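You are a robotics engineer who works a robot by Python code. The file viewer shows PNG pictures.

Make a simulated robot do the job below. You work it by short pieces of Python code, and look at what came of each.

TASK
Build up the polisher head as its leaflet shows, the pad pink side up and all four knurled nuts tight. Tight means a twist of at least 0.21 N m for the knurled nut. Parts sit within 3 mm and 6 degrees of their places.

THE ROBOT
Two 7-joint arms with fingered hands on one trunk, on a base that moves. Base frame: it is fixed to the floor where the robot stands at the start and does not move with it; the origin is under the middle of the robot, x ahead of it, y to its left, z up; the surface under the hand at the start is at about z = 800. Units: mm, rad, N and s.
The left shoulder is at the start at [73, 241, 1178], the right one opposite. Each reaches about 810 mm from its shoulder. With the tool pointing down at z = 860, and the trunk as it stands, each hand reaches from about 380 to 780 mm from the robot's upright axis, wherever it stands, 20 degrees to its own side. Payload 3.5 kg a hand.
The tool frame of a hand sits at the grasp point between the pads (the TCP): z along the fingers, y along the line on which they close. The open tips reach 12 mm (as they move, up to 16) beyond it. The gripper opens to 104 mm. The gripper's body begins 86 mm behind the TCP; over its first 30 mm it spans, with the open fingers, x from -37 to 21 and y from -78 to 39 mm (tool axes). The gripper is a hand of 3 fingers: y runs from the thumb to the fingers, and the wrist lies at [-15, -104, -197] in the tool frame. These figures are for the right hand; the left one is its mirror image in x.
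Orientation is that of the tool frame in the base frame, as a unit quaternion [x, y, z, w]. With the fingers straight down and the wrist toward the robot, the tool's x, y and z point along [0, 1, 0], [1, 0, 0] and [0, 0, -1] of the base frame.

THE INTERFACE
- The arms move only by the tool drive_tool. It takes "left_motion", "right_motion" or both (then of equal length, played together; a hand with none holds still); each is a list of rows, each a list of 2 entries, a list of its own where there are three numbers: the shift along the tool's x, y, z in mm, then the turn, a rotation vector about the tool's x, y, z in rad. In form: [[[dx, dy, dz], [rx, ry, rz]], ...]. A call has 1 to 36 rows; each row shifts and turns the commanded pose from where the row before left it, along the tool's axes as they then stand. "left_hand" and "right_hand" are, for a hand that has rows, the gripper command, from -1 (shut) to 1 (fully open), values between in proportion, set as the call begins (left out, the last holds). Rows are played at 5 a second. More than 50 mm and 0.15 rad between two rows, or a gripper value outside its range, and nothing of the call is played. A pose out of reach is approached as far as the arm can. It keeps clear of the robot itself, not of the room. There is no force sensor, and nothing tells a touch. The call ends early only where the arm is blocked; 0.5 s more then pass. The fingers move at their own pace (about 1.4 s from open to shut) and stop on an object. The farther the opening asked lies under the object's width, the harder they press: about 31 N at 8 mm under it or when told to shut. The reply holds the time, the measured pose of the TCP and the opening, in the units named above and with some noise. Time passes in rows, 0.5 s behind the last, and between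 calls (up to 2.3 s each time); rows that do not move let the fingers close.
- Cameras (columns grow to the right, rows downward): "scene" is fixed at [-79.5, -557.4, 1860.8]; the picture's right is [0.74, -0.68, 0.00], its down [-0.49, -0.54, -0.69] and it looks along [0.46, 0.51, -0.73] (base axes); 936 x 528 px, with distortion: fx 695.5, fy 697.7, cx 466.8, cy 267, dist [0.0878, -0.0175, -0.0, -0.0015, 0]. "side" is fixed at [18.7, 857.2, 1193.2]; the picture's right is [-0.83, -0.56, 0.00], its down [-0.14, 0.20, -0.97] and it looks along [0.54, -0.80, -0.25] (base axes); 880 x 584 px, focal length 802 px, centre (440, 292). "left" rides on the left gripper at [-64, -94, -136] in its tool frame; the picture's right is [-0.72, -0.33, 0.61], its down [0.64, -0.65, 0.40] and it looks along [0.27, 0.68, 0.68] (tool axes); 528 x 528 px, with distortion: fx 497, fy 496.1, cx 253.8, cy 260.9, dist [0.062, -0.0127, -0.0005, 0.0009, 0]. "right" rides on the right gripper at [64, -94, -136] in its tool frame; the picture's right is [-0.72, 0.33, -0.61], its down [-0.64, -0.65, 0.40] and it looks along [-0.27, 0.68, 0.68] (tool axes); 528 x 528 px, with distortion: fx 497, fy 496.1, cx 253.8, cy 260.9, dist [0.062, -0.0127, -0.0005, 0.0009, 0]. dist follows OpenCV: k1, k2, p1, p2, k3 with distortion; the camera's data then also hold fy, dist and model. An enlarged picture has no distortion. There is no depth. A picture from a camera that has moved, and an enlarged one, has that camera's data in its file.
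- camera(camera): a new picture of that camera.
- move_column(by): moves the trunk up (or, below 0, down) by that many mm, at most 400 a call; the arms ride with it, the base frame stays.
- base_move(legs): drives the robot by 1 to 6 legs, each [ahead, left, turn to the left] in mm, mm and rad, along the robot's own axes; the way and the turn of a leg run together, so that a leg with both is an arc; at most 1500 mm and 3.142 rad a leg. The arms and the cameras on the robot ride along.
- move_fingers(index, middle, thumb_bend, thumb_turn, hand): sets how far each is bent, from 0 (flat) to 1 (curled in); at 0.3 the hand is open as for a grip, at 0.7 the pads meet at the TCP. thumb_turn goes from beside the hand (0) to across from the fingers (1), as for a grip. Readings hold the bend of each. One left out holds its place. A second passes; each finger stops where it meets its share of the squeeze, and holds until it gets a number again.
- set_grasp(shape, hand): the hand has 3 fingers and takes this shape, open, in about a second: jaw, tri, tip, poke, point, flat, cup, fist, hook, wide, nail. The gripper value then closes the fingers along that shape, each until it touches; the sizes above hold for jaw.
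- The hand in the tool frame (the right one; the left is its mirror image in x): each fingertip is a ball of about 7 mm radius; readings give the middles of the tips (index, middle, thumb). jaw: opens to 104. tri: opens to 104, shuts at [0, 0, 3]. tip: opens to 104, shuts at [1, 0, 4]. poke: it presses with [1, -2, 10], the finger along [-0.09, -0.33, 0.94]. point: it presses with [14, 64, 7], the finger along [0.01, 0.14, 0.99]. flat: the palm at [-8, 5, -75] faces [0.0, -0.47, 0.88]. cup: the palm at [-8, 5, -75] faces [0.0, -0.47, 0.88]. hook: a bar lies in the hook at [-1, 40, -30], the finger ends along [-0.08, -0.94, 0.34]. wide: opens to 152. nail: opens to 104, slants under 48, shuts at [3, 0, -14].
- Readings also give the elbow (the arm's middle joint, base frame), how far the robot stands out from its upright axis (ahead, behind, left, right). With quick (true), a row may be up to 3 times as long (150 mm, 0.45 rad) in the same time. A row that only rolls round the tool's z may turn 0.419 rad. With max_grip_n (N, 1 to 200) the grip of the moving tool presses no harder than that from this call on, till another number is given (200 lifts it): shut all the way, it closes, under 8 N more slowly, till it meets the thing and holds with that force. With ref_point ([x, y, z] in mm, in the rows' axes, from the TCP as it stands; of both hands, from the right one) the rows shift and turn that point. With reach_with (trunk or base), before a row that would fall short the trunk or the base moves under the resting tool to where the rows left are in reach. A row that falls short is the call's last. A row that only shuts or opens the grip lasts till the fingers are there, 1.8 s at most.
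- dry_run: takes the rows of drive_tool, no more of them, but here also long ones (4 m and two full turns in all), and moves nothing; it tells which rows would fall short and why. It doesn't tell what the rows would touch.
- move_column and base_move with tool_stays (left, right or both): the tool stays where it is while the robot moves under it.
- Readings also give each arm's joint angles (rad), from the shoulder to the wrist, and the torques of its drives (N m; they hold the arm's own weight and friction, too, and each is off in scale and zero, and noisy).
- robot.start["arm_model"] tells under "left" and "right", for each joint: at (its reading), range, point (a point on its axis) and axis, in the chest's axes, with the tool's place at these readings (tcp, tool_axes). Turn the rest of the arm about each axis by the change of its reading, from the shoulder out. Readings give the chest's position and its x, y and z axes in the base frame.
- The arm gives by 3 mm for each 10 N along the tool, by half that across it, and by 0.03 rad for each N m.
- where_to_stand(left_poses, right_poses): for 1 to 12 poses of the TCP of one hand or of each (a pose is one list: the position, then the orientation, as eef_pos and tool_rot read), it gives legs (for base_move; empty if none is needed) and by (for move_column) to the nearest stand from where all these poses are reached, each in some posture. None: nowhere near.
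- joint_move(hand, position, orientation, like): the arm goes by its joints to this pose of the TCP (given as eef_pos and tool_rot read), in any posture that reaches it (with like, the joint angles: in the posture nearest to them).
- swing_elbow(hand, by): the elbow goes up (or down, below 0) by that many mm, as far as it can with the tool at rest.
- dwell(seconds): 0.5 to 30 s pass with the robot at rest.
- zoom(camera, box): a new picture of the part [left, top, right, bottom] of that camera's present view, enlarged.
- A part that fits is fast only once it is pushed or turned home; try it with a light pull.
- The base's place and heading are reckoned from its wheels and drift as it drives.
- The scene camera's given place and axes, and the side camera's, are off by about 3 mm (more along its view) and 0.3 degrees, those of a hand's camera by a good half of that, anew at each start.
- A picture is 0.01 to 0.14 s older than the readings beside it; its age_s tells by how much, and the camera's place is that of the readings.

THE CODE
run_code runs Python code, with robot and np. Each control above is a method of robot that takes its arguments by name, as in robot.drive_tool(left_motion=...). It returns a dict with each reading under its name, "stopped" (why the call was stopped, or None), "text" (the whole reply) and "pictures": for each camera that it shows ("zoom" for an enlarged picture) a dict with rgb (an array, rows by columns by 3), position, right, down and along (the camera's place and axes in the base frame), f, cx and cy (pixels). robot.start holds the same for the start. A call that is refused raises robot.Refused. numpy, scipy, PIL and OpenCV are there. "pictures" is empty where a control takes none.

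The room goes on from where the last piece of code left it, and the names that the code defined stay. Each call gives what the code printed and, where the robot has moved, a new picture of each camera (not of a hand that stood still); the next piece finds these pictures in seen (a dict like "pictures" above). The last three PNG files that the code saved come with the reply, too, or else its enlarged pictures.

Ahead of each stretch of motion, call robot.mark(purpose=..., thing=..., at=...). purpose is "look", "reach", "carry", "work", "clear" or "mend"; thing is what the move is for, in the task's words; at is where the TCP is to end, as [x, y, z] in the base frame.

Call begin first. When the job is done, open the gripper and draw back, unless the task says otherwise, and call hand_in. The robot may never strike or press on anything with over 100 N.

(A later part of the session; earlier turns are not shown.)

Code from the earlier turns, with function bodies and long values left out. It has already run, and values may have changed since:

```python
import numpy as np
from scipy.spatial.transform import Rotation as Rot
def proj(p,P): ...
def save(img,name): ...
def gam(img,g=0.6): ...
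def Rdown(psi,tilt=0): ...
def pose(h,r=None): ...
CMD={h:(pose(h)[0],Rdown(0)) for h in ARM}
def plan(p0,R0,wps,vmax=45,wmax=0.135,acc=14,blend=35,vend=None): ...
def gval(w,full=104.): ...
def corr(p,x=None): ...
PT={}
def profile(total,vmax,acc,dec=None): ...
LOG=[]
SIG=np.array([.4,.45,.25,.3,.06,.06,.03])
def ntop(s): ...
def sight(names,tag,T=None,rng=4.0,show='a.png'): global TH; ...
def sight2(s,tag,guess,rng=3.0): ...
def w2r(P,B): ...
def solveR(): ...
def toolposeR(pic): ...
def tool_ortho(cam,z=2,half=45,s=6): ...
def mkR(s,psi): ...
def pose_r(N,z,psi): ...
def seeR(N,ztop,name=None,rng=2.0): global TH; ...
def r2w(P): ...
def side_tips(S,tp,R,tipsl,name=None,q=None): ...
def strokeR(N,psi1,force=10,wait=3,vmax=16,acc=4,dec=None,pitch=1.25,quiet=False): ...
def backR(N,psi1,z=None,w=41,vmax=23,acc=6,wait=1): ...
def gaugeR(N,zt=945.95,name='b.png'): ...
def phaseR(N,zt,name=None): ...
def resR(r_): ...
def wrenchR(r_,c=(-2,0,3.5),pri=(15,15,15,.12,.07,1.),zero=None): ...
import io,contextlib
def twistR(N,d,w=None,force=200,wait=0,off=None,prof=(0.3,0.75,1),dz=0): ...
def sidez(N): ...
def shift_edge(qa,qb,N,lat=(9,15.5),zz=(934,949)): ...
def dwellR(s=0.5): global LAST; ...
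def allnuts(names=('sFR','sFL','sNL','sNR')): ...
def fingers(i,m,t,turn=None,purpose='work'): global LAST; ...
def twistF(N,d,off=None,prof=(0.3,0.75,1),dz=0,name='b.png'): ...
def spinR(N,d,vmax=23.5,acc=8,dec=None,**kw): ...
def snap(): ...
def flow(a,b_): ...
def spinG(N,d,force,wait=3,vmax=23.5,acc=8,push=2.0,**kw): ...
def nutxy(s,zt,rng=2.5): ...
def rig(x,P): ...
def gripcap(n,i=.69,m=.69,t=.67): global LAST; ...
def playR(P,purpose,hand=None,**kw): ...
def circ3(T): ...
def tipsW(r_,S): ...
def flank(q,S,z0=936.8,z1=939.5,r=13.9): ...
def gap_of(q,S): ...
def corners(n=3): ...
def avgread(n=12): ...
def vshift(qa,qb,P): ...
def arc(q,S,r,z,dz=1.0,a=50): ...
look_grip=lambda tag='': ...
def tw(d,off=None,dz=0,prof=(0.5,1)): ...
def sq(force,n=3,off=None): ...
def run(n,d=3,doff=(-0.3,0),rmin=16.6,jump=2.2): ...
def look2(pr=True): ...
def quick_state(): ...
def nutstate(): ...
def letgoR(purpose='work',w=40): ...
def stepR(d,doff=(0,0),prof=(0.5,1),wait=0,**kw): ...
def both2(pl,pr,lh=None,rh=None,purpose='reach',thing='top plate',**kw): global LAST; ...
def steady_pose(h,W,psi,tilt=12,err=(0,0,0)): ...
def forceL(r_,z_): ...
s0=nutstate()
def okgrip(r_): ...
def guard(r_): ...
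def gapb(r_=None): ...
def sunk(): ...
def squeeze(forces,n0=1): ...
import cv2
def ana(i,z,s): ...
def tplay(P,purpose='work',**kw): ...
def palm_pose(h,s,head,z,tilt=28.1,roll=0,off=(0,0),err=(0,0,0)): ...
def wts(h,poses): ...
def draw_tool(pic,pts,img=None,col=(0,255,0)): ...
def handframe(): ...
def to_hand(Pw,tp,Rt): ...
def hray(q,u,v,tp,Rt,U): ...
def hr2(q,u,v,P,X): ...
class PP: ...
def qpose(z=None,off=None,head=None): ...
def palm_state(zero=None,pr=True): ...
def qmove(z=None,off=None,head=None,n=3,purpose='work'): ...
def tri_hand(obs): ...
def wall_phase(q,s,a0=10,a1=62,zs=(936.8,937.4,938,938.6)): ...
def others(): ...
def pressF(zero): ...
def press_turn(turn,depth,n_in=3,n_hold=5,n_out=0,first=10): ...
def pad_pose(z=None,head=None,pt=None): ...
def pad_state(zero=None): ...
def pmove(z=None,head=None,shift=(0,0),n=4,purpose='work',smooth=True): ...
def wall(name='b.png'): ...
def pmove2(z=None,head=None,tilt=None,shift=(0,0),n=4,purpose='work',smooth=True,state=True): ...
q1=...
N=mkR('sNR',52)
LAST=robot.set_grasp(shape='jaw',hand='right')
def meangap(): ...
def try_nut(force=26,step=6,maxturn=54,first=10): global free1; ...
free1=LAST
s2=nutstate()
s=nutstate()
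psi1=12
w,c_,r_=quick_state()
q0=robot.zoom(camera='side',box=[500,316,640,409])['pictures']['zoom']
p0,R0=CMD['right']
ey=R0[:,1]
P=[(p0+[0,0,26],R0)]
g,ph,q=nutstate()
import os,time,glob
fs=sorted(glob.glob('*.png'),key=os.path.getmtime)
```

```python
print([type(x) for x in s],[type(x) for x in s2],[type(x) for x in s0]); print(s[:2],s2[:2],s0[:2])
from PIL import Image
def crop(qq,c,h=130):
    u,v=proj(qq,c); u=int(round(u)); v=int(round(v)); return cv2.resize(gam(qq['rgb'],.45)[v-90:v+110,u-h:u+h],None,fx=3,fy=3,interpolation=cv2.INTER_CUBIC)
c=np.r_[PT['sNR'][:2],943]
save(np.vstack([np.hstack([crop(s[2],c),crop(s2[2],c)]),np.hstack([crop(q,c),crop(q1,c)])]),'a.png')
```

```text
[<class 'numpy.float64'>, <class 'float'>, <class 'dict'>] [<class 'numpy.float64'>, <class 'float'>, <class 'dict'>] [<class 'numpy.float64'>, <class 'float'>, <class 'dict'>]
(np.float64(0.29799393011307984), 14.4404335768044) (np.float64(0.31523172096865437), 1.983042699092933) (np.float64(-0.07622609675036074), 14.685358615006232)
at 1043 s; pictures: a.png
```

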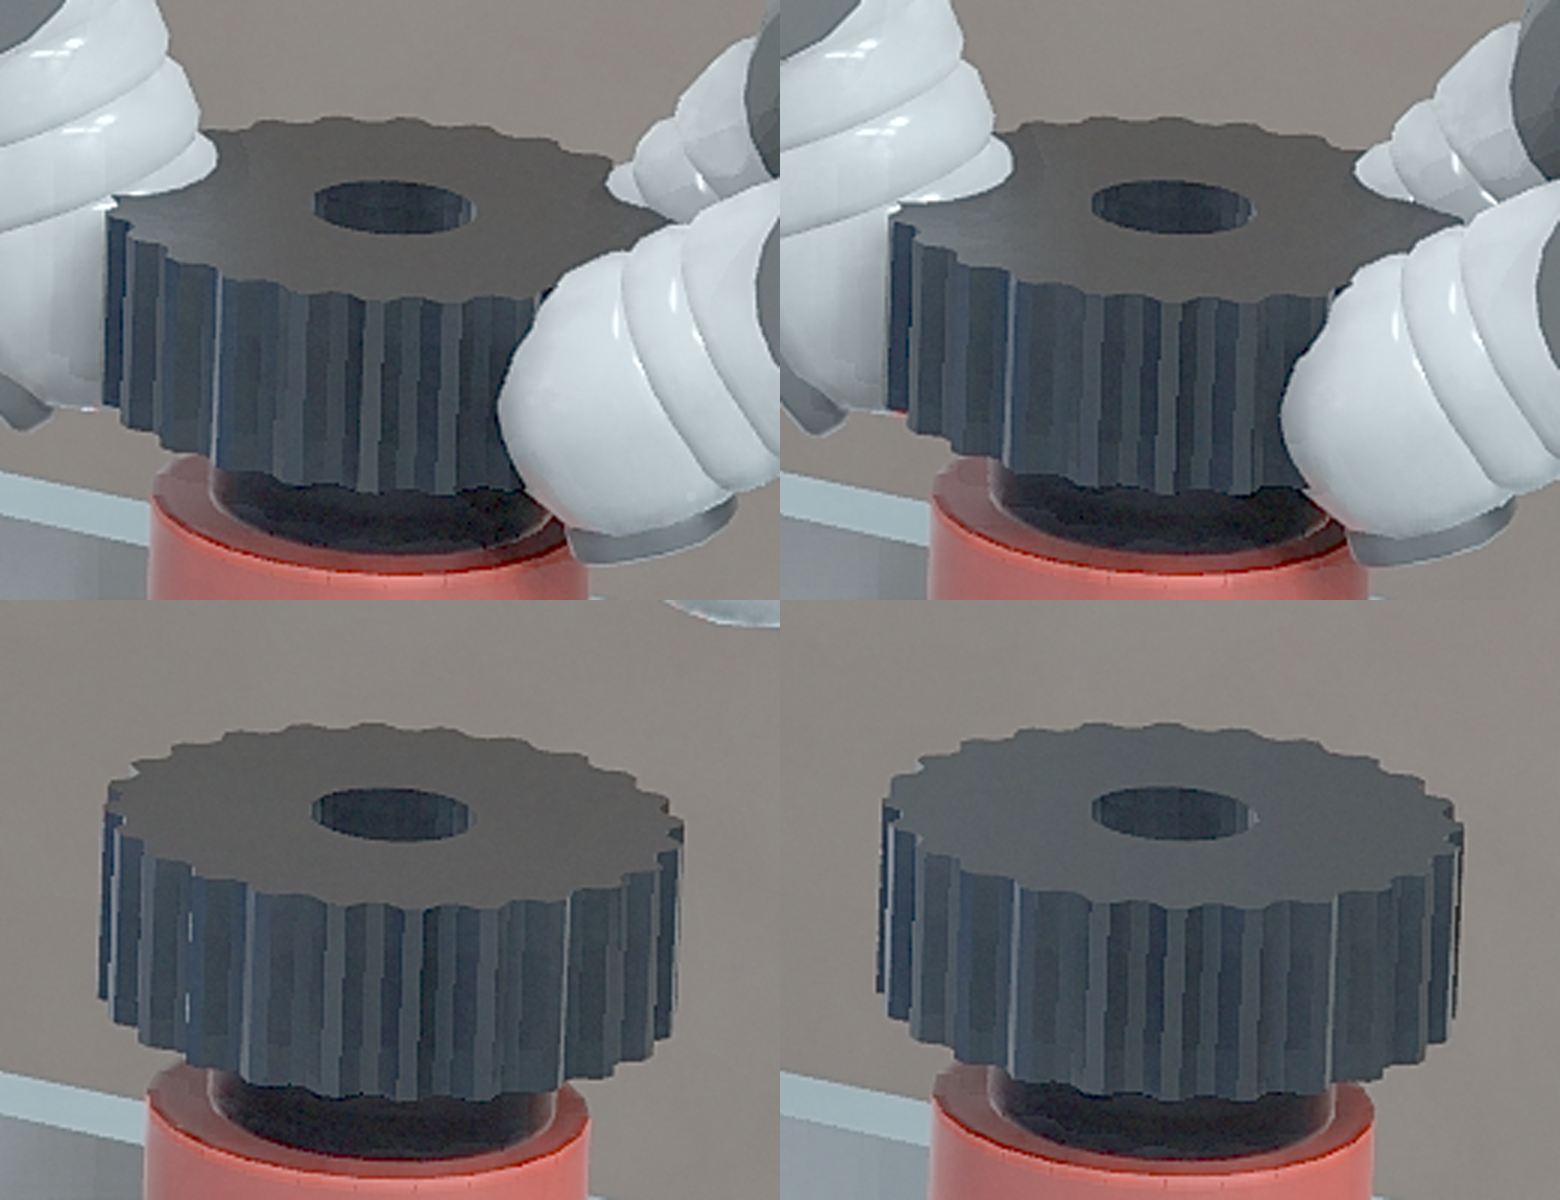

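```python
def psi_of(qt):
    R=Rot.from_quat(qt).as_matrix(); return R
for e in LOG:
    h='left' if np.linalg.norm(np.array(e['left_eef_pos'])-e['cmd'][0])<np.linalg.norm(np.array(e['right_eef_pos'])-e['cmd'][0]) else 'right'
    R=e['cmd'][1]; ps=np.degrees(np.arctan2(R[1,1],R[0,1]))
    T=np.array(e[h+'_fingertips']); c_,r_=circ3(T); hd=e['hand']
    hd=hd if not isinstance(hd,float) else round(hd,2)
    w=e[h+'_gripper_width']
    if w<33: print(e['clock'],h[0],e[h+'_shape'][:3],np.round(e[h+'_eef_pos']).astype(int).tolist(),'ps%d'%ps,hd,'w',w,'r',r_,c_.tolist(),'z',T[:,2].tolist(),e[h+'_joint torques'][-1])
```

```text
509.6 l jaw [316, 354, 947] ps-139 -1 w 16.0 r 15.4 [4.1, 0.0] z [4.8, 2.9, 2.1] -0.13
516.3 l jaw [311, 347, 944] ps-112 -1 w 1.5 r 24.0 [-0.2, 27.1] z [3.6, 3.6, -3.9] -0.32
523.6 l jaw [329, -35, 814] ps-112 -1 w 21.5 r 19.1 [2.5, -0.3] z [4.2, 4.0, 3.1] 0.09
526.5 l jaw [317, 192, 963] ps-166 None w 20.9 r 18.5 [1.1, -0.3] z [4.2, 4.4, 3.2] 0.12
528.3 l jaw [319, 194, 950] ps-165 None w 19.5 r 16.3 [1.7, 0.2] z [3.3, 2.1, 2.7] 0.06
531.4 l jaw [320, 192, 948] ps76 None w 19.6 r 16.3 [1.5, 0.3] z [4.0, 2.1, 2.7] 0.02
551.8 r jaw [318, 198, 945] ps-14 -1 w 20.1 r 18.7 [-1.3, -1.1] z [4.0, 4.0, 1.9] 0.01
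565.3 r jaw [316, 196, 945] ps-16 -1 w 21.3 r 18.3 [-0.2, -0.6] z [3.7, 3.3, 0.9] 0.12
578.2 r jaw [316, 197, 943] ps-16 -1 w 17.3 r 19.0 [-1.5, -2.0] z [5.5, 4.2, 3.2] 0.17
587.4 r jaw [311, 198, 946] ps68 -1 w 10.5 r 15.3 [-6.4, -0.3] z [4.0, 4.6, 2.0] -0.22
592.3 r jaw [315, 200, 946] ps36 -1 w 7.7 r 14.7 [-3.3, -1.6] z [5.4, 5.3, 2.6] -0.16
596.1 r jaw [316, 203, 952] ps52 -0.71 w 12.8 r 9.7 [-1.7, 12.6] z [1.0, 1.8, -4.1] -0.16
599.8 r jaw [315, 198, 947] ps52 -1 w 12.5 r 15.3 [-1.7, -0.2] z [2.9, 4.1, 2.6] 0.07
600.4 r jaw [315, 198, 947] ps52 None w 13.4 r 15.5 [-0.9, 0.2] z [4.3, 4.1, 2.6] 0.07
602.1 r jaw [314, 199, 945] ps40 None w 12.7 r 15.1 [-1.7, 0.0] z [3.8, 4.1, 3.2] -0.08
609.0 r jaw [319, 193, 945] ps40 None w 12.9 r 15.8 [3.3, 0.4] z [4.7, 2.2, 1.8] 0.19
613.5 r jaw [318, 198, 946] ps32 -1 w 8.1 r 16.9 [-0.4, -1.6] z [5.4, 5.0, 4.1] 0.18
620.1 r fin [315, 198, 944] ps32 (0.63, 0.635, 0.615, None) w 23.3 r 19.8 [-1.4, -1.7] z [3.8, 4.4, 2.4] 0.01
621.6 r fin [316, 198, 944] ps32 (0.65, 0.65, 0.635, None) w 18.3 r 17.4 [-1.8, -0.5] z [4.8, 3.9, 1.9] 0.18
623.0 r fin [316, 199, 943] ps17 None w 18.1 r 17.6 [-3.0, -0.6] z [4.1, 3.8, 3.7] -0.1
624.3 r fin [316, 198, 943] ps-5 None w 18.3 r 17.6 [-3.4, -1.2] z [5.5, 4.1, 3.5] 0.09
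629.6 r fin [317, 198, 944] ps175 (0.655, 0.655, 0.64, None) w 17.4 r 16.8 [-1.5, 0.1] z [3.4, 4.1, 3.2] 0.05
632.4 r fin [315, 201, 943] ps10 None w 16.0 r 16.4 [-2.2, -0.1] z [4.3, 5.7, 2.9] -0.03
633.4 r fin [318, 200, 946] ps3 None w 15.8 r 16.5 [-4.2, -0.1] z [4.6, 5.7, 4.1] -0.06
635.5 r fin [317, 201, 944] ps3 (0.665, 0.665, 0.55, None) w 25.0 r 21.0 [-3.6, -6.4] z [3.7, 4.3, 2.7] -0.08
636.5 r fin [317, 193, 944] ps3 None w 26.2 r 21.2 [-0.2, -6.0] z [4.0, 3.2, 2.7] 0.01
646.0 r jaw [323, 198, 943] ps13 -1 w 3.6 r 10.0 [-1.3, 1.2] z [1.9, 2.9, -6.0] -0.19
647.0 r jaw [330, 200, 945] ps13 -0.27 w 28.4 r 13.1 [-3.2, 16.3] z [4.0, 4.4, -4.8] -0.23
656.5 r fin [318, 199, 943] ps-95 (0.69, 0.69, 0.67, None) w 22.4 r 19.1 [-0.5, 1.7] z [7.1, 6.1, 5.1] 0.03
660.8 r fin [313, 203, 943] ps14 None w 7.7 r 15.4 [-5.2, -0.6] z [6.0, 5.8, 3.7] -0.22
668.2 r fin [311, 197, 965] ps80 (0.7, 0.7, 0.7, None) w 1.8 r 9.9 [-2.3, 2.0] z [3.9, 3.4, 3.9] 0.03
669.5 r fin [310, 199, 959] ps80 None w 1.0 r 10.1 [-2.7, 0.2] z [3.7, 2.9, 3.0] -0.21
670.7 r fin [310, 201, 956] ps58 None w 6.9 r 11.3 [-1.1, 0.3] z [5.7, 4.1, 2.6] -0.14
671.8 r fin [312, 199, 964] ps58 None w 7.6 r 12.0 [-2.6, -3.6] z [3.2, 3.0, 4.3] 0.0
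674.9 r fin [313, 201, 941] ps54 (0.648, 0.652, 0.635, None) w 19.6 r 19.0 [-2.7, -1.8] z [4.0, 4.4, 2.8] 0.12
675.6 r fin [313, 202, 941] ps50 None w 19.5 r 18.5 [-3.4, -1.6] z [3.7, 4.4, 2.8] 0.11
676.3 r fin [314, 201, 942] ps46 None w 19.5 r 18.7 [-3.9, -1.5] z [3.7, 3.6, 2.8] 0.06
677.1 r fin [314, 201, 943] ps42 None w 19.8 r 18.5 [-3.4, -0.7] z [3.8, 5.8, 3.7] -0.08
678.9 r fin [313, 201, 942] ps42 None w 17.4 r 17.2 [-2.0, -0.0] z [3.8, 4.0, 2.9] -0.01
679.9 r fin [313, 203, 944] ps42 (0.56, 0.665, 0.635, None) w 28.0 r 22.3 [7.6, 3.1] z [4.0, 4.2, 3.0] -0.01
680.6 r fin [313, 203, 944] ps37 None w 28.3 r 22.6 [7.8, 2.9] z [4.0, 4.2, 3.2] -0.01
681.2 r fin [313, 205, 943] ps32 None w 28.5 r 24.1 [9.5, 1.6] z [4.0, 3.5, 2.2] 0.07
682.1 r fin [313, 205, 942] ps28 None w 29.0 r 24.8 [11.3, 1.2] z [4.0, 3.7, 2.2] 0.06
683.5 r fin [314, 209, 942] ps28 (0.56, 0.69, 0.66, None) w 32.2 r 26.6 [14.5, 0.1] z [4.0, 4.7, 3.1] -0.08
687.5 r fin [314, 202, 945] ps45 (0.645, 0.645, 0.62, None) w 19.8 r 18.5 [-2.0, -1.1] z [4.2, 4.7, 2.9] 0.1
688.6 r fin [314, 200, 944] ps42 None w 19.8 r 18.5 [-3.0, -1.6] z [3.1, 4.2, 2.5] 0.09
689.3 r fin [314, 200, 945] ps39 None w 19.7 r 18.8 [-3.7, -1.5] z [3.1, 3.1, 2.2] 0.08
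689.9 r fin [314, 201, 945] ps36 None w 19.7 r 18.8 [-3.7, -1.5] z [3.1, 3.1, 2.1] 0.1
690.6 r fin [313, 201, 945] ps33 None w 19.6 r 18.8 [-3.7, -1.5] z [3.1, 3.1, 2.1] 0.1
691.4 r fin [314, 202, 946] ps30 None w 20.5 r 19.0 [-4.1, -1.3] z [5.1, 4.1, 3.2] 0.08
692.7 r fin [315, 202, 945] ps30 (0.66, 0.658, 0.624, None) w 21.4 r 19.8 [-4.3, -0.5] z [4.4, 3.6, 2.8] 0.07
693.7 r fin [315, 202, 946] ps30 None w 21.2 r 19.5 [-5.0, -3.7] z [5.2, 5.5, 4.8] -0.2
694.6 r fin [315, 202, 947] ps27 None w 20.3 r 19.3 [-4.3, -3.4] z [4.2, 5.5, 3.9] -0.1
695.6 r fin [314, 202, 947] ps24 None w 21.2 r 19.3 [-4.2, -3.4] z [5.4, 5.5, 3.9] 0.0
696.3 r fin [315, 202, 947] ps21 None w 20.9 r 19.3 [-4.1, -3.3] z [3.2, 5.5, 3.9] 0.01
697.5 r jaw [314, 203, 946] ps21 -1 w 14.9 r 18.8 [-7.3, -1.9] z [3.6, 5.1, 4.0] 0.07
698.3 r jaw [314, 203, 946] ps18 None w 14.6 r 19.2 [-8.0, -1.7] z [3.6, 4.9, 4.0] -0.03
699.3 r jaw [314, 202, 946] ps15 None w 11.9 r 15.1 [-4.9, -0.7] z [3.4, 3.7, 1.7] -0.04
705.5 r jaw [313, 201, 946] ps55 -1 w 22.0 r 19.6 [-3.4, -1.7] z [3.5, 4.3, 3.3] -0.01
706.3 r jaw [314, 201, 946] ps55 -1 w 19.0 r 19.3 [-3.0, -1.7] z [3.6, 3.9, 2.1] -0.04
707.3 r jaw [312, 203, 946] ps55 -1 w 14.2 r 17.9 [-3.7, -1.8] z [3.1, 4.7, 2.8] -0.19
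708.2 r jaw [310, 204, 946] ps52 None w 13.7 r 19.3 [-9.0, -2.7] z [2.8, 5.8, 2.1] -0.28
715.4 r tip [316, 198, 944] ps55 -1 w 24.6 r 23.7 [14.4, -1.2] z [3.6, -48.5, 3.5] 0.05
716.3 r tip [315, 198, 943] ps55 -1 w 21.0 r 25.4 [16.5, -0.5] z [3.0, -57.4, 3.2] 0.02
717.2 r tip [316, 197, 945] ps52 None w 21.5 r 21.5 [12.6, -1.9] z [4.4, -58.1, 2.7] 0.17
718.2 r tip [315, 198, 944] ps49 None w 20.3 r 14.7 [5.7, -2.1] z [2.9, -58.1, 2.7] 0.07
724.8 r fin [313, 200, 944] ps62 (0.647, 0.647, 0.622, None) w 20.6 r 18.6 [-3.0, -1.2] z [4.1, 4.1, 3.6] 0.03
726.1 r fin [315, 200, 946] ps22 None w 22.0 r 20.7 [-3.8, -1.6] z [4.0, 4.2, 4.1] 0.03
733.0 r fin [474, 203, 946] ps50 (0.646, 0.646, 0.62, None) w 21.7 r 20.0 [-2.3, -2.4] z [4.2, 3.9, 3.5] -0.02
748.0 r jaw [470, 204, 972] ps50 None w 0.1 r 14.3 [0.4, 3.8] z [-1.9, -0.9, -8.5] 0.03
763.6 r jaw [476, 206, 955] ps50 -1 w 10.3 r 14.7 [-5.2, -4.5] z [4.5, 4.1, 3.0] -0.2
798.3 r jaw [314, 199, 944] ps45 -1 w 17.0 r 15.8 [-2.7, -0.1] z [3.1, 3.3, 2.1] -0.09
809.1 r jaw [313, 199, 944] ps45 -1 w 20.6 r 17.7 [-4.3, 0.6] z [4.4, 4.0, 2.8] -0.02
813.0 r jaw [312, 200, 945] ps45 -1 w 15.5 r 15.8 [-3.3, -0.5] z [3.5, 2.8, 2.6] -0.16
818.7 r jaw [312, 200, 943] ps45 -1 w 15.2 r 15.7 [-3.6, -0.0] z [4.5, 2.7, 1.6] -0.11
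824.5 r jaw [308, 198, 944] ps100 None w 11.0 r 14.4 [-5.7, -0.7] z [3.4, 4.0, 1.2] -0.31
847.8 r jaw [317, 199, 947] ps70 -1 w 17.6 r 16.2 [0.7, -2.0] z [3.4, 3.7, 2.1] 0.22
992.0 r jaw [314, 200, 944] ps52 -1 w 18.4 r 18.2 [-4.4, -0.9] z [4.4, 3.8, 2.8] -0.02
993.1 r jaw [311, 202, 944] ps52 -1 w 13.1 r 14.9 [-4.9, -0.9] z [3.3, 2.5, 2.4] -0.11
998.8 r jaw [314, 199, 944] ps52 -1 w 21.6 r 19.0 [-3.1, 0.3] z [3.9, 4.2, 2.8] 0.03
1001.1 r jaw [312, 197, 943] ps118 None w 19.7 r 16.4 [-1.5, -0.1] z [2.5, 2.9, 2.3] -0.15
1007.8 r jaw [312, 196, 943] ps140 None w 18.1 r 16.8 [-2.7, -1.3] z [2.9, 2.9, 2.6] -0.16
1012.0 r jaw [316, 196, 944] ps-165 None w 19.9 r 16.5 [-2.6, 0.1] z [3.0, 3.4, 2.7] -0.19
1016.1 r jaw [315, 196, 944] ps-165 -1 w 16.4 r 16.1 [-3.4, -0.6] z [2.2, 3.5, 3.2] -0.1
1021.5 r jaw [314, 196, 945] ps-165 -1 w 15.9 r 16.4 [-3.2, -1.4] z [3.0, 3.4, 2.7] -0.1
1034.2 r jaw [321, 208, 946] ps11 -1 w 9.3 r 34.7 [-3.1, -26.0] z [2.0, 3.3, -6.3] -0.34
1038.0 r jaw [317, 204, 966] ps11 None w 0.0 r 16.1 [7.6, 5.2] z [-4.4, 1.3, -10.2] 0.03
1038.8 r jaw [315, 203, 970] ps11 -0.21 w 16.5 r 11.4 [-4.7, 11.0] z [1.5, 4.2, -3.2] 0.0
at 1043 s; pictures: none, as the robot has not moved
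```

```python
def showlog(t0,t1,zero=None):
    z=None
    for e in LOG:
        if t0<=e['clock']<=t1:
            R=e['cmd'][1]; ps=np.degrees(np.arctan2(R[1,1],R[0,1])); d=R.T@(np.array(e['right_eef_pos'])-e['cmd'][0])
            rv=Rot.from_matrix(R.T@Rot.from_quat(e['right_tool_rot']).as_matrix()).as_rotvec()*1000
            if z is None: z=resR(e)
            with contextlib.redirect_stdout(io.StringIO()): w=wrenchR(e,c=(-2,-1,3),zero=z)
            hd=e['hand']; hd=hd if not isinstance(hd,float) else round(hd,2)
            print(e['clock'],'ps%.0f'%ps,hd,'w',e['right_gripper_width'],e['right_bend'],e['right_fingertips'],'d',d.round(1),'rv',rv.round(0),'F',w[:3].round(0),'Mz %.2f'%w[5])
showlog(673,684); print(); showlog(685.5,701); print(); showlog(703,710); print(); showlog(722,728); print(); showlog(988,1002)
print(SIG)
```

```text
673.6 ps54 -0.23 w 38.9 [0.55, 0.55, 0.55, 1.0] [[5.8, 26.9, 3.7], [-11.6, 27.2, 4.0], [0.0, -27.6, 3.4]] d [-1.6  1.4  2.3] rv [ 3. -3. -4.] F [0. 0. 0.] Mz 0.00
674.9 ps54 (0.648, 0.652, 0.635, None) w 19.6 [0.64, 0.65, 0.61, 1.0] [[6.0, 15.1, 4.0], [-12.4, 14.6, 4.4], [1.0, -20.4, 2.8]] d [-1.4  1.4  3.9] rv [ 5. -4. -4.] F [-1. -0. -3.] Mz 0.12
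675.6 ps50 None w 19.5 [0.65, 0.65, 0.61, 1.0] [[6.4, 14.1, 3.7], [-12.4, 14.6, 4.4], [-0.2, -19.8, 2.8]] d [-0.9  1.7  4.1] rv [-3. -3. -7.] F [-2. -2. -2.] Mz 0.14
676.3 ps46 None w 19.5 [0.65, 0.64, 0.61, 1.0] [[6.4, 14.1, 3.7], [-12.8, 14.9, 3.6], [-0.2, -19.8, 2.8]] d [-1.8  1.3  3. ] rv [-2.  1. -5.] F [-4. -2. -4.] Mz 0.19
677.1 ps42 None w 19.8 [0.64, 0.61, 0.66, 1.0] [[6.4, 15.0, 3.8], [-9.6, 16.7, 5.8], [-1.2, -19.1, 3.7]] d [-2.7  1.6  2.5] rv [-1. -6.  1.] F [-2.  0.  4.] Mz -0.04
678.9 ps42 None w 17.4 [0.64, 0.66, 0.63, 1.0] [[6.4, 15.0, 3.8], [-13.1, 13.1, 4.0], [-0.1, -17.1, 2.9]] d [-2.3  1.3  2.8] rv [-2. -5.  1.] F [-1.  2. -0.] Mz -0.04
679.9 ps42 (0.56, 0.665, 0.635, None) w 28.0 [0.56, 0.66, 0.63, 1.0] [[6.3, 25.4, 4.0], [-12.7, 12.3, 4.2], [-0.1, -17.8, 3.0]] d [-0.8  2.2  1.2] rv [-2. -5.  1.] F [-1. -2.  2.] Mz 0.01
680.6 ps37 None w 28.3 [0.56, 0.66, 0.62, 1.0] [[6.3, 25.4, 4.0], [-12.7, 12.3, 4.2], [-1.1, -17.9, 3.2]] d [-0.8  2.   1.4] rv [-3. -5. -8.] F [-2. -4.  1.] Mz 0.08
681.2 ps32 None w 28.5 [0.56, 0.65, 0.62, 1.0] [[6.3, 25.4, 4.0], [-11.9, 12.6, 3.5], [-3.5, -18.7, 2.2]] d [-0.4  3.1  2. ] rv [-3. -5. -4.] F [-1. -5. -2.] Mz 0.14
682.1 ps28 None w 29.0 [0.56, 0.65, 0.62, 1.0] [[6.3, 25.4, 4.0], [-10.4, 13.1, 3.7], [-3.5, -18.7, 2.2]] d [-1.   1.9  2.8] rv [ -3. -10.  -4.] F [-0. -3. -2.] Mz 0.04
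683.5 ps28 (0.56, 0.69, 0.66, None) w 32.2 [0.56, 0.66, 0.62, 1.0] [[6.3, 25.4, 4.0], [-9.4, 11.7, 4.7], [-0.7, -21.7, 3.1]] d [2.3 4.7 2.8] rv [-6. -6. -3.] F [-5. -7. -2.] Mz 0.11

686.3 ps45 -0.23 w 40.9 [0.55, 0.54, 0.54, 1.0] [[5.9, 26.4, 4.3], [-11.1, 28.1, 4.6], [-0.5, -27.4, 3.2]] d [-0.2  2.3  3. ] rv [ -5. -11.  -4.] F [0. 0. 0.] Mz 0.00
687.5 ps45 (0.645, 0.645, 0.62, None) w 19.8 [0.64, 0.63, 0.61, 1.0] [[6.6, 15.2, 4.2], [-10.1, 15.5, 4.7], [0.8, -19.4, 2.9]] d [-0.5  2.6  2.8] rv [-4. -9. -1.] F [1. 0. 1.] Mz 0.08
688.6 ps42 None w 19.8 [0.66, 0.64, 0.59, 1.0] [[6.6, 14.2, 3.1], [-11.3, 14.9, 4.2], [0.8, -19.7, 2.5]] d [-1.9  1.9  3.2] rv [-4. -9. -8.] F [-1. -2. -4.] Mz 0.13
689.3 ps39 None w 19.7 [0.66, 0.63, 0.59, 1.0] [[6.6, 14.2, 3.1], [-11.3, 15.7, 3.1], [-0.7, -20.1, 2.2]] d [-1.6  1.7  3. ] rv [-4. -3. -3.] F [-2. -3. -5.] Mz 0.16
689.9 ps36 None w 19.7 [0.66, 0.63, 0.59, 1.0] [[6.6, 14.2, 3.1], [-11.3, 15.7, 3.1], [-1.3, -20.1, 2.1]] d [-1.4  1.8  3. ] rv [ -4.  -3. -11.] F [-1. -1. -4.] Mz 0.17
690.6 ps33 None w 19.6 [0.66, 0.63, 0.59, 1.0] [[6.6, 14.2, 3.1], [-11.3, 15.7, 3.1], [-1.3, -20.1, 2.1]] d [-0.4  0.8  2.9] rv [ 1. -3. -3.] F [-2. -5. -5.] Mz 0.23
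691.4 ps30 None w 20.5 [0.63, 0.63, 0.63, 1.0] [[5.7, 15.0, 5.1], [-12.2, 15.9, 4.1], [-0.7, -20.0, 3.2]] d [-0.2  1.8  2. ] rv [-2. -3. -3.] F [-2. -3. -1.] Mz 0.18
692.7 ps30 (0.66, 0.658, 0.624, None) w 21.4 [0.63, 0.62, 0.62, 1.0] [[7.4, 15.5, 4.4], [-11.2, 18.1, 3.6], [0.0, -19.8, 2.8]] d [-0.8  2.6  2.7] rv [-3. -5. -3.] F [-2. -2. -2.] Mz 0.15
693.7 ps30 None w 21.2 [0.64, 0.63, 0.63, 1.0] [[5.4, 12.7, 5.2], [-10.0, 15.1, 5.5], [0.1, -22.5, 4.8]] d [-1.5  7.5  1.2] rv [-13.  -2.   2.] F [ -5. -15.  -2.] Mz 0.14
694.6 ps28 None w 20.3 [0.65, 0.63, 0.61, 1.0] [[6.6, 12.6, 4.2], [-10.0, 15.1, 5.5], [-0.3, -22.3, 3.9]] d [0.2 3.2 1.1] rv [-5. -4.  0.] F [-5. -9. -2.] Mz 0.18
695.6 ps24 None w 21.2 [0.63, 0.63, 0.63, 1.0] [[6.3, 12.9, 5.4], [-10.0, 15.1, 5.5], [-0.3, -22.3, 3.9]] d [-0.5  2.4  0.9] rv [-8. -2. -4.] F [-3. -7.  2.] Mz 0.19
696.3 ps22 None w 20.9 [0.65, 0.63, 0.64, 1.0] [[5.8, 13.3, 3.2], [-10.0, 15.1, 5.5], [-0.3, -22.3, 3.9]] d [-0.7  2.5  1.1] rv [-8. -2. -5.] F [-3. -5.  1.] Mz 0.22
697.5 ps22 -1 w 14.9 [0.66, 0.62, 0.62, 1.0] [[6.0, 11.4, 3.6], [-11.2, 16.5, 5.1], [-2.2, -20.0, 4.0]] d [1.1 2.8 1.9] rv [-6. -5. -5.] F [-3. -6. -3.] Mz 0.28
698.3 ps18 None w 14.6 [0.66, 0.62, 0.62, 1.0] [[6.0, 11.4, 3.6], [-11.5, 17.1, 4.9], [-2.2, -20.0, 4.0]] d [0.7 2.3 1.8] rv [-6. -5. -3.] F [-4. -3. -1.] Mz 0.19
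699.3 ps16 None w 11.9 [0.69, 0.65, 0.64, 1.0] [[6.3, 9.4, 3.4], [-10.4, 13.4, 3.7], [-3.8, -15.7, 1.7]] d [-0.4  0.4  1.3] rv [-8. -1. -5.] F [-4.  0.  3.] Mz 0.17

703.5 ps55 None w 41.2 [0.54, 0.55, 0.54, 1.0] [[5.8, 26.8, 4.4], [-12.2, 27.4, 3.2], [-0.8, -27.6, 3.5]] d [-1.4  1.2  1.8] rv [ 1. -4. -2.] F [0. 0. 0.] Mz 0.00
705.5 ps55 -1 w 22.0 [0.64, 0.63, 0.59, 1.0] [[5.9, 15.6, 3.5], [-11.3, 16.3, 4.3], [-0.3, -21.1, 3.3]] d [-1.3  1.3  1.7] rv [-1. -4.  3.] F [-1. -1. -0.] Mz -0.00
706.3 ps55 -1 w 19.0 [0.65, 0.64, 0.6, 1.0] [[6.8, 14.9, 3.6], [-11.1, 15.8, 3.9], [0.7, -20.7, 2.1]] d [-1.2  1.5  1.7] rv [-2. -6.  3.] F [-2. -2. -1.] Mz 0.00
707.3 ps55 -1 w 14.2 [0.69, 0.64, 0.61, 1.0] [[9.8, 9.9, 3.1], [-10.7, 14.6, 4.7], [2.3, -18.7, 2.8]] d [0.9 2.4 2.1] rv [-1. -4.  1.] F [-6. -2.  1.] Mz 0.01
708.2 ps52 None w 13.7 [0.69, 0.63, 0.61, 1.0] [[5.9, 9.6, 2.8], [-10.4, 16.6, 5.8], [2.7, -18.0, 2.1]] d [2.9 2.  1.4] rv [-2. -6. -3.] F [-9. -1.  4.] Mz 0.08

723.8 ps62 -0.23 w 40.2 [0.55, 0.55, 0.54, 1.0] [[6.0, 27.1, 4.1], [-11.2, 27.3, 3.4], [-0.2, -27.8, 2.6]] d [-1.5  0.6  3.3] rv [ 3. -5.  0.] F [0. 0. 0.] Mz 0.00
724.8 ps62 (0.647, 0.647, 0.622, None) w 20.6 [0.63, 0.64, 0.62, 1.0] [[6.4, 14.8, 4.1], [-11.1, 15.5, 4.1], [0.3, -19.5, 3.6]] d [-1.6  0.5  3.2] rv [-1. -6.  0.] F [ 1. -1.  3.] Mz 0.00
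726.1 ps22 None w 22.0 [0.63, 0.62, 0.62, 1.0] [[6.8, 16.2, 4.0], [-11.8, 17.5, 4.2], [1.0, -21.7, 4.1]] d [-2.   2.1  1.2] rv [-4. -7.  4.] F [-0. -3.  5.] Mz 0.09

988.1 ps52 None w 37.9 [0.54, 0.54, 0.55, 1.0] [[6.0, 27.0, 4.8], [-11.0, 27.8, 4.0], [0.2, -27.6, 3.0]] d [-2.3 -0.   2.4] rv [-2.  1. -1.] F [0. 0. 0.] Mz 0.00
992.0 ps52 -1 w 18.4 [0.65, 0.63, 0.62, 1.0] [[6.5, 13.7, 4.4], [-11.0, 16.1, 3.8], [0.0, -18.5, 2.8]] d [-1.8 -0.6  2.9] rv [ 1.  2. -3.] F [-2. -1. -1.] Mz 0.02
993.1 ps52 -1 w 13.1 [0.68, 0.66, 0.63, 1.0] [[3.5, 11.3, 3.3], [-11.5, 12.4, 2.5], [0.7, -14.7, 2.4]] d [ 1.4 -0.   2.8] rv [-2.  7. -3.] F [-7. -2. -1.] Mz 0.15
994.7 ps52 -0.23 w 41.0 [0.55, 0.55, 0.54, 1.0] [[6.2, 26.7, 3.6], [-10.9, 27.6, 3.8], [-0.5, -28.2, 3.6]] d [-2.6 -0.9  3. ] rv [-1.  3.  3.] F [-0. -1. -3.] Mz -0.03
998.8 ps52 -1 w 21.6 [0.62, 0.62, 0.61, 1.0] [[5.7, 17.2, 3.9], [-11.3, 17.5, 4.2], [-0.8, -18.6, 2.8]] d [-2.8 -1.3  3. ] rv [-1.  3.  1.] F [-1. -2. -3.] Mz 0.04
1001.1 ps118 None w 19.7 [0.66, 0.65, 0.62, 1.0] [[6.6, 14.1, 2.5], [-10.1, 13.8, 2.9], [0.1, -16.4, 2.3]] d [ 1.9 -3.5  3.6] rv [-8. -2.  4.] F [-5.  2. -3.] Mz -0.03
[0.4  0.45 0.25 0.3  0.06 0.06 0.03]
at 1043 s; pictures: none, as the robot has not moved
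```

```python
N.off=np.array([0.3,-1.2]); N.z=942.8; N.psi=62
p0,R0=CMD['right']; a=pose_r(N,N.z+16,N.psi); b=pose_r(N,N.z,N.psi)
P=plan(p0,R0,[(a[0],a[1],6),(b[0],b[1])],vmax=14,acc=5) if False else None
xs=profile(N.psi-12,18,6); zs=np.interp(xs/xs[-1],[0,.6,1],[p0[2]-b[0][2],20,12])
P=[(p0+(pose_r(N,N.z,12+x)[0]-p0)*[1,1,0]*min(1,x/20)+[0,0,b[0][2]+z-p0[2]],Rdown(12+x)) for x,z in zip(xs,zs)]+[pose_r(N,N.z+6,N.psi),pose_r(N,N.z+2,N.psi),b]
t0=time.time(); c0=LAST['clock']; playR(P,'reach',quiet=True); print('wall',time.time()-t0,len(P),LAST['clock'])
R=CMD['right'][1]; print('d',R.T@(np.array(LAST['right_eef_pos'])-CMD['right'][0]),LAST['right_fingertips'])
ih=seeR(N,946.05,'b.png',rng=3); g,ph,q=nutstate(); save(gam(q['rgb'],.7),'a.png')
```

```text
Traceback (most recent call last):
  File "code242", line 4, in playR
    robot.mark(purpose=purpose,thing='knurled nut',at=r2w(P[-1][0]).tolist()); r=play('right',P,hand,**kw)
                                                                                 ~~~~^^^^^^^^^^^^^^^^^^^^^
  File "code25", line 15, in play
    r=_play(h,poses,hand,quiet,**kw)
  File "code129", line 4, in _play
    r=_play0(h,poses,hand,quiet,**kw); LOG.append({**{k:v for k,v in r.items() if k not in('pictures','text')},'cmd':CMD[h],'hand':hand}); return r
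  File "code17", line 42, in play
    r=robot.drive_tool(**a,**kw); LAST=r; CMD[h]=ch[-1]
Refused: row 2 steps farther than a row can; nothing moved
at 1045 s; pictures: scene, side
```

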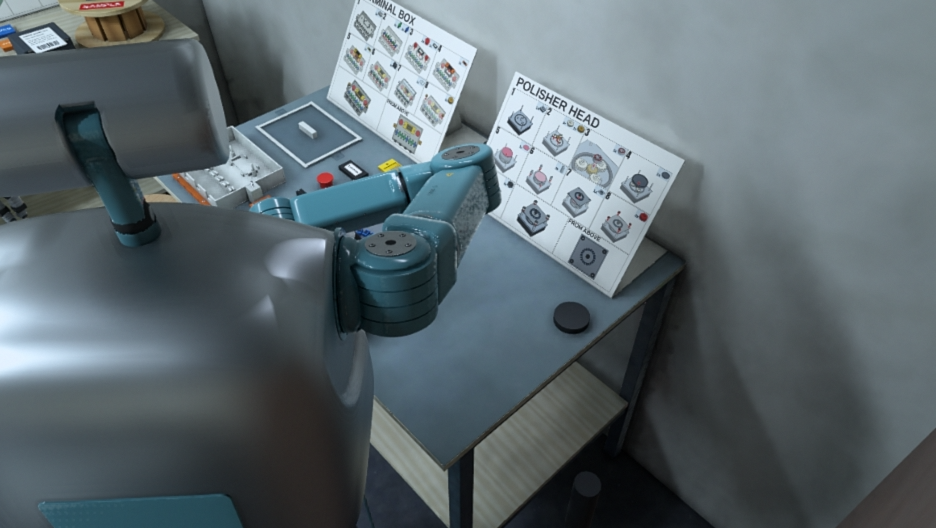

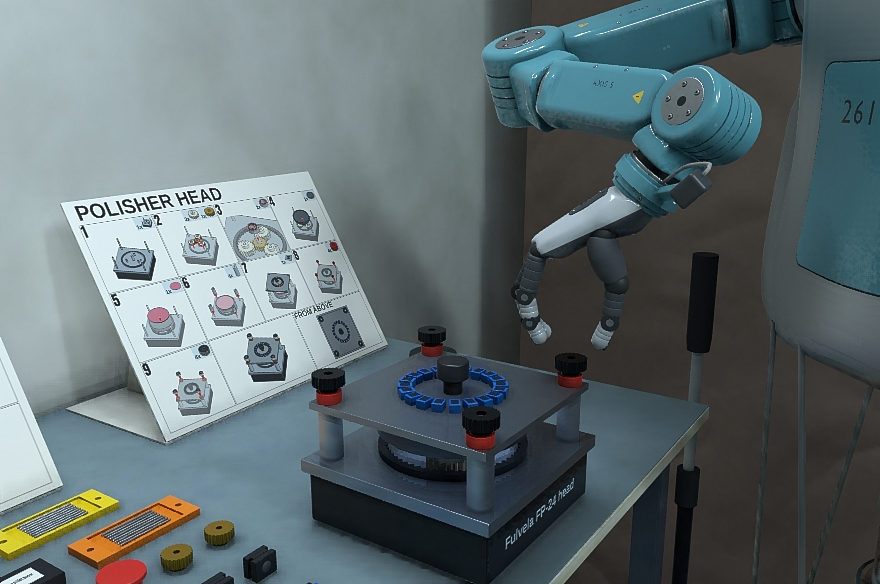

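```python
xs=profile(N.psi-12,8.4,4.2); zs=np.interp(xs/xs[-1],[0,.5,.85,1],[p0[2]-b[0][2],20,10,4])
P=[(p0+(pose_r(N,N.z,12+x)[0]-p0)*[1,1,0]*min(1,x/20)+[0,0,b[0][2]+z-p0[2]],Rdown(12+x)) for x,z in zip(xs,zs)]+[pose_r(N,N.z+1,N.psi),b]
t0=time.time(); c0=LAST['clock']; playR(P,'reach',quiet=True); print('wall',time.time()-t0,len(P),LAST['clock'])
R=CMD['right'][1]; print('d',R.T@(np.array(LAST['right_eef_pos'])-CMD['right'][0]),LAST['right_fingertips'])
ih=seeR(N,946.05,'b.png',rng=3); g,ph,q=nutstate(); save(gam(q['rgb'],.7),'a.png')
```

```text
wall 4.087264776229858 9 1049.0
d [-1.72 -0.41  1.5 ] [[6.0, 26.5, 3.9], [-11.1, 27.6, 3.5], [-0.5, -28.4, 3.3]]
nut seen at [0.03 0.36] res 0.11 in hand [-0.68 -1.58 -0.39] tcp err [-0.15 -1.44 -1.44]
      nut gap -0.079 phase 6.6 (0.15)
at 1051 s; pictures: scene, right, side, b.png, a.png
```

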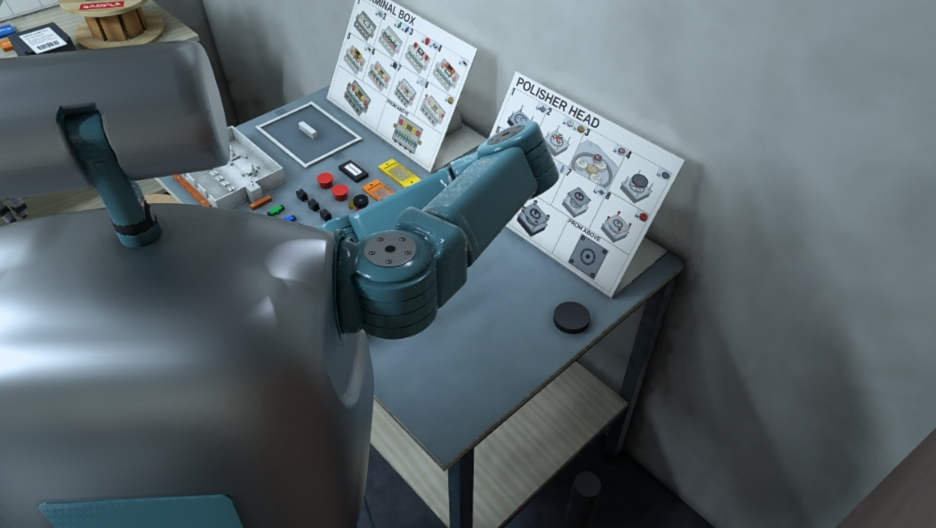

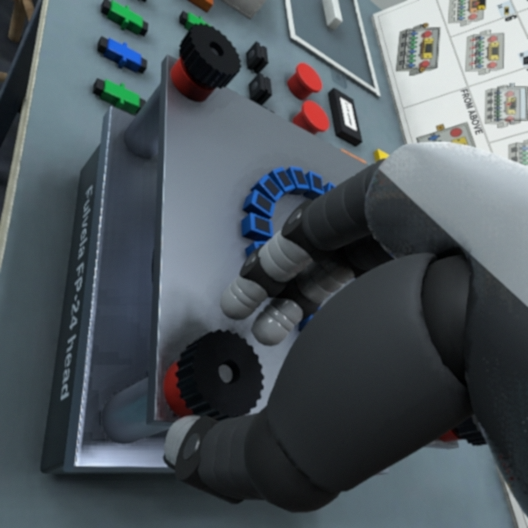

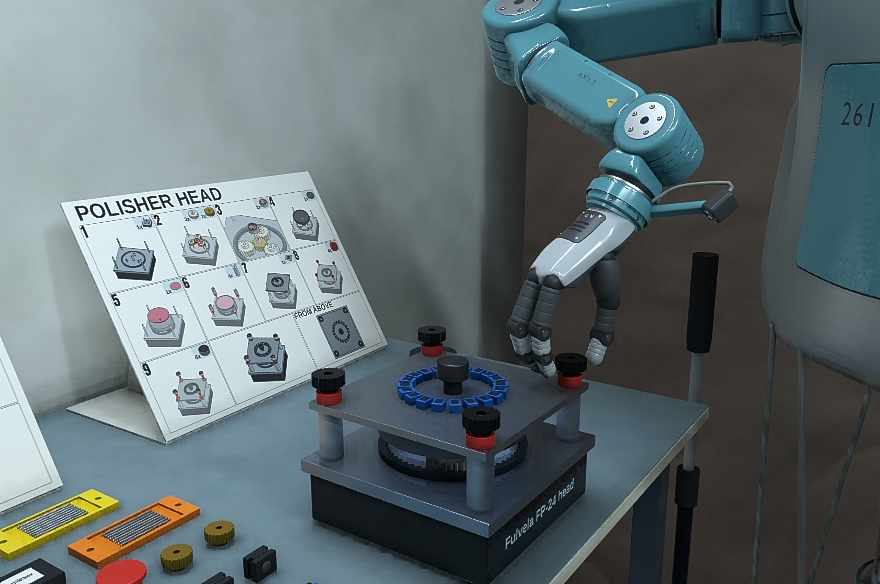

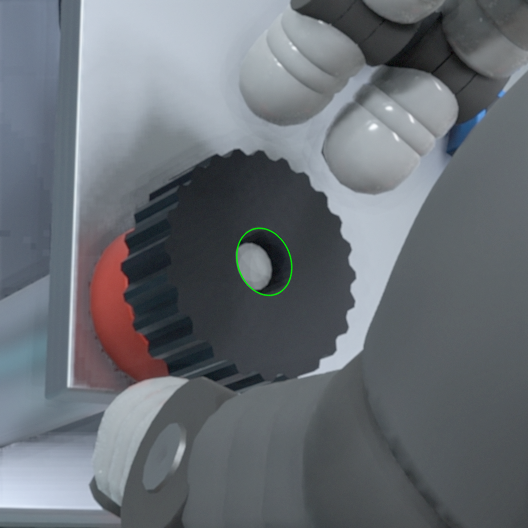

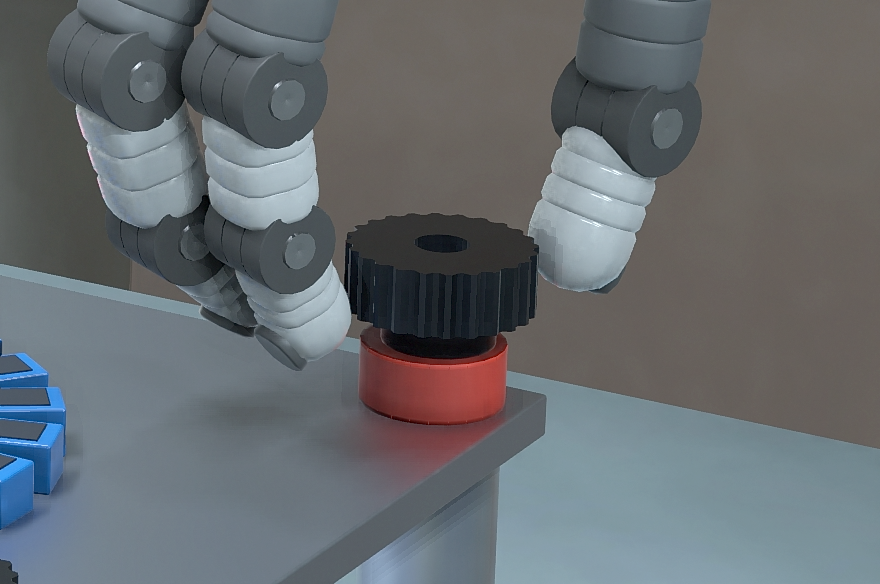

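```python
def tighten(nums=(0.655,0.672,0.635),steps=(6,6,6,6,6),lim=17.0,pics=True,hold=True):
    global free1
    if nums:
        free1=LAST; t0=time.time(); fingers(*nums); w,c_,r_=quick_state(); g=meangap(); print('   gap %.1f wall %.1f'%(g,time.time()-t0))
        if g<lim: letgoR(); print('SUNK at closing, let go'); return 'sunk'
        if pics: nutstate()
    for d in steps:
        t0=time.time(); w,c_,r_=stepR(d); g=meangap(); print('   gap %.1f wall %.1f'%(g,time.time()-t0))
        if g<lim or abs(c_[0])>5.5: letgoR(); print('GAVE, let go'); return 'slip'
        if pics: nutstate()
    if not hold: letgoR()
    return 'ok'
r=tighten(steps=(6,6,6),hold=False); print(r)
g,ph,q=nutstate(); save(gam(q['rgb'],.7),'a.png')
```

```text
1052.7 [0.64, 0.66, 0.63, 1.0] [[7.1, 14.8, 3.6], [-11.8, 12.2, 3.9], [1.3, -18.3, 3.2]] w 18.4 err [ 1.5 -3.1  0.1]
1052.7 psi 62 [0.64, 0.66, 0.63] [[7.1, 14.8, 3.6], [-11.8, 12.2, 3.9], [1.3, -18.3, 3.2]] w 18.4 | F [2.3 1.2 5.8] Mz 0.02 circle [-0.4 -1. ] 17.4
   gap 17.6 wall 8.6
      nut gap -0.183 phase 8.0 (0.04)
1054.2 psi 56 [0.63, 0.66, 0.58] [[5.8, 14.2, 4.7], [-10.8, 12.0, 3.8], [0.4, -17.2, -0.8]] w 17.9 | F [1.7 0.  0.3] Mz 0.05 circle [-0.7 -0.9] 16.4
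   gap 19.4 wall 10.7
      nut gap -0.162 phase 8.4 (0.10)
1055.7 psi 50 [0.64, 0.66, 0.58] [[5.9, 14.0, 5.1], [-10.8, 12.0, 3.8], [0.6, -18.2, 1.8]] w 17.9 | F [1.5 1.8 0.2] Mz 0.09 circle [-0.7 -1.4] 16.8
   gap 19.5 wall 10.4
      nut gap -0.204 phase 9.4 (0.08)
1057.2 psi 44 [0.67, 0.66, 0.59] [[5.1, 12.6, 3.2], [-10.8, 12.0, 3.8], [3.4, -16.3, 0.7]] w 15.3 | F [-1.5  0.1  2.2] Mz 0.04 circle [-2.3 -1.5] 15.9
   gap 16.6 wall 8.7
GAVE, let go
slip
      nut gap -0.089 phase 9.2 (0.16)
at 1059 s; pictures: scene, right, side, a.png
```

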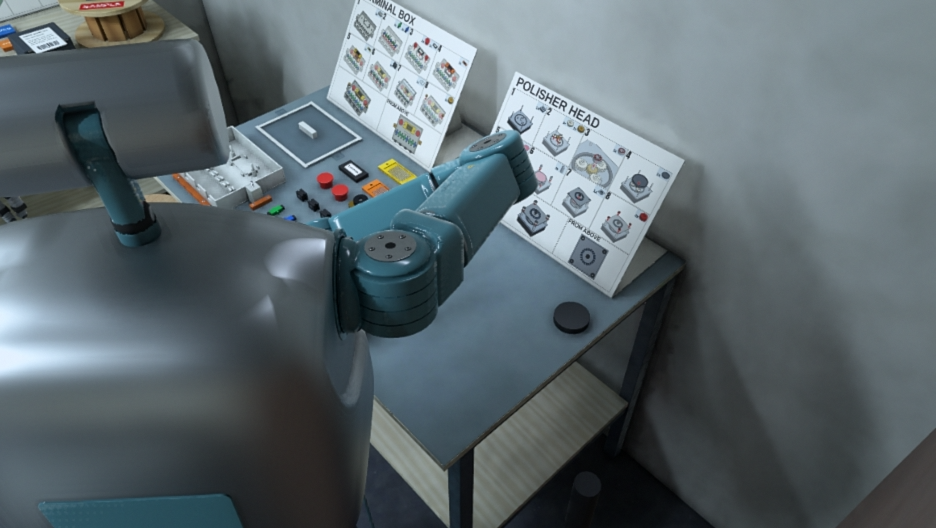

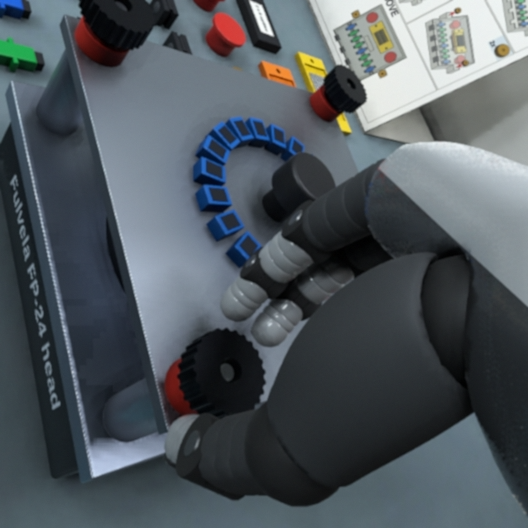

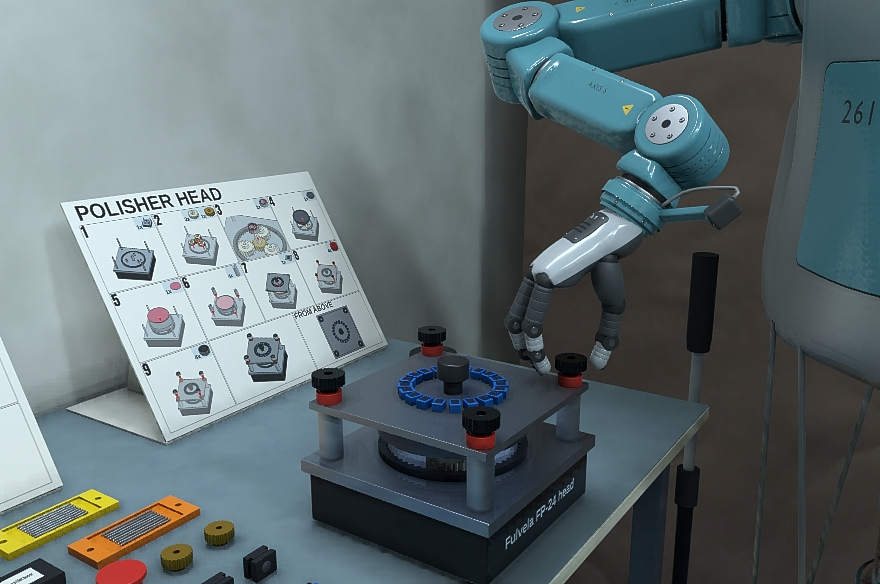

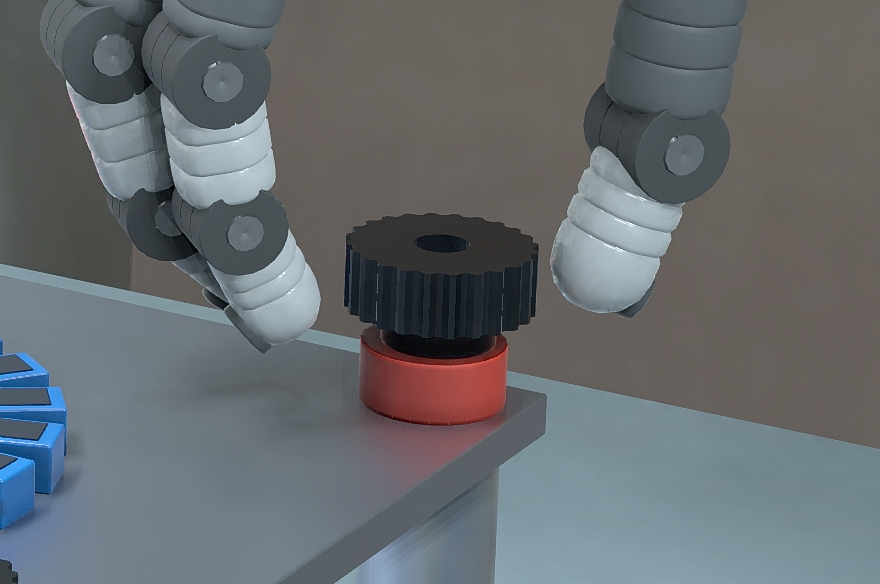

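```python
def rect(qq,c,half=(26,22),s=14):
    # resample on a vertical plane through c, facing the side camera
    v=c[:2]-qq['position'][:2]; v/=np.linalg.norm(v); u=np.array([v[1],-v[0],0.])
    A=np.arange(-half[0],half[0],1/s); B=np.arange(half[1],-half[1],-1/s)
    X=c+A[None,:,None]*u+B[:,None,None]*np.array([0,0,1.]); uv=proj(qq,X.reshape(-1,3)).reshape(len(B),len(A),2)-.5
    return cv2.remap(qq['rgb'],uv[...,0].astype('f4'),uv[...,1].astype('f4'),cv2.INTER_CUBIC)
c=np.r_[PT['sNR'][:2],930.]
q0['cam']='side'
ims={'free':rect(s[2],c),'free2':rect(s2[2],c),'rel':rect(q,c),'rel963':rect(q1,c),'rel792':rect(s0[2],c),'touch':rect(corr(q0),c)}
save(np.vstack([np.hstack([gam(ims[k],.6) for k in ('free','rel')]),np.hstack([gam(ims[k],.6) for k in ('touch','rel963')])]),'a.png')
print(ims['free'].shape)
```

```text
(616, 728, 3)
at 1059 s; pictures: a.png
```

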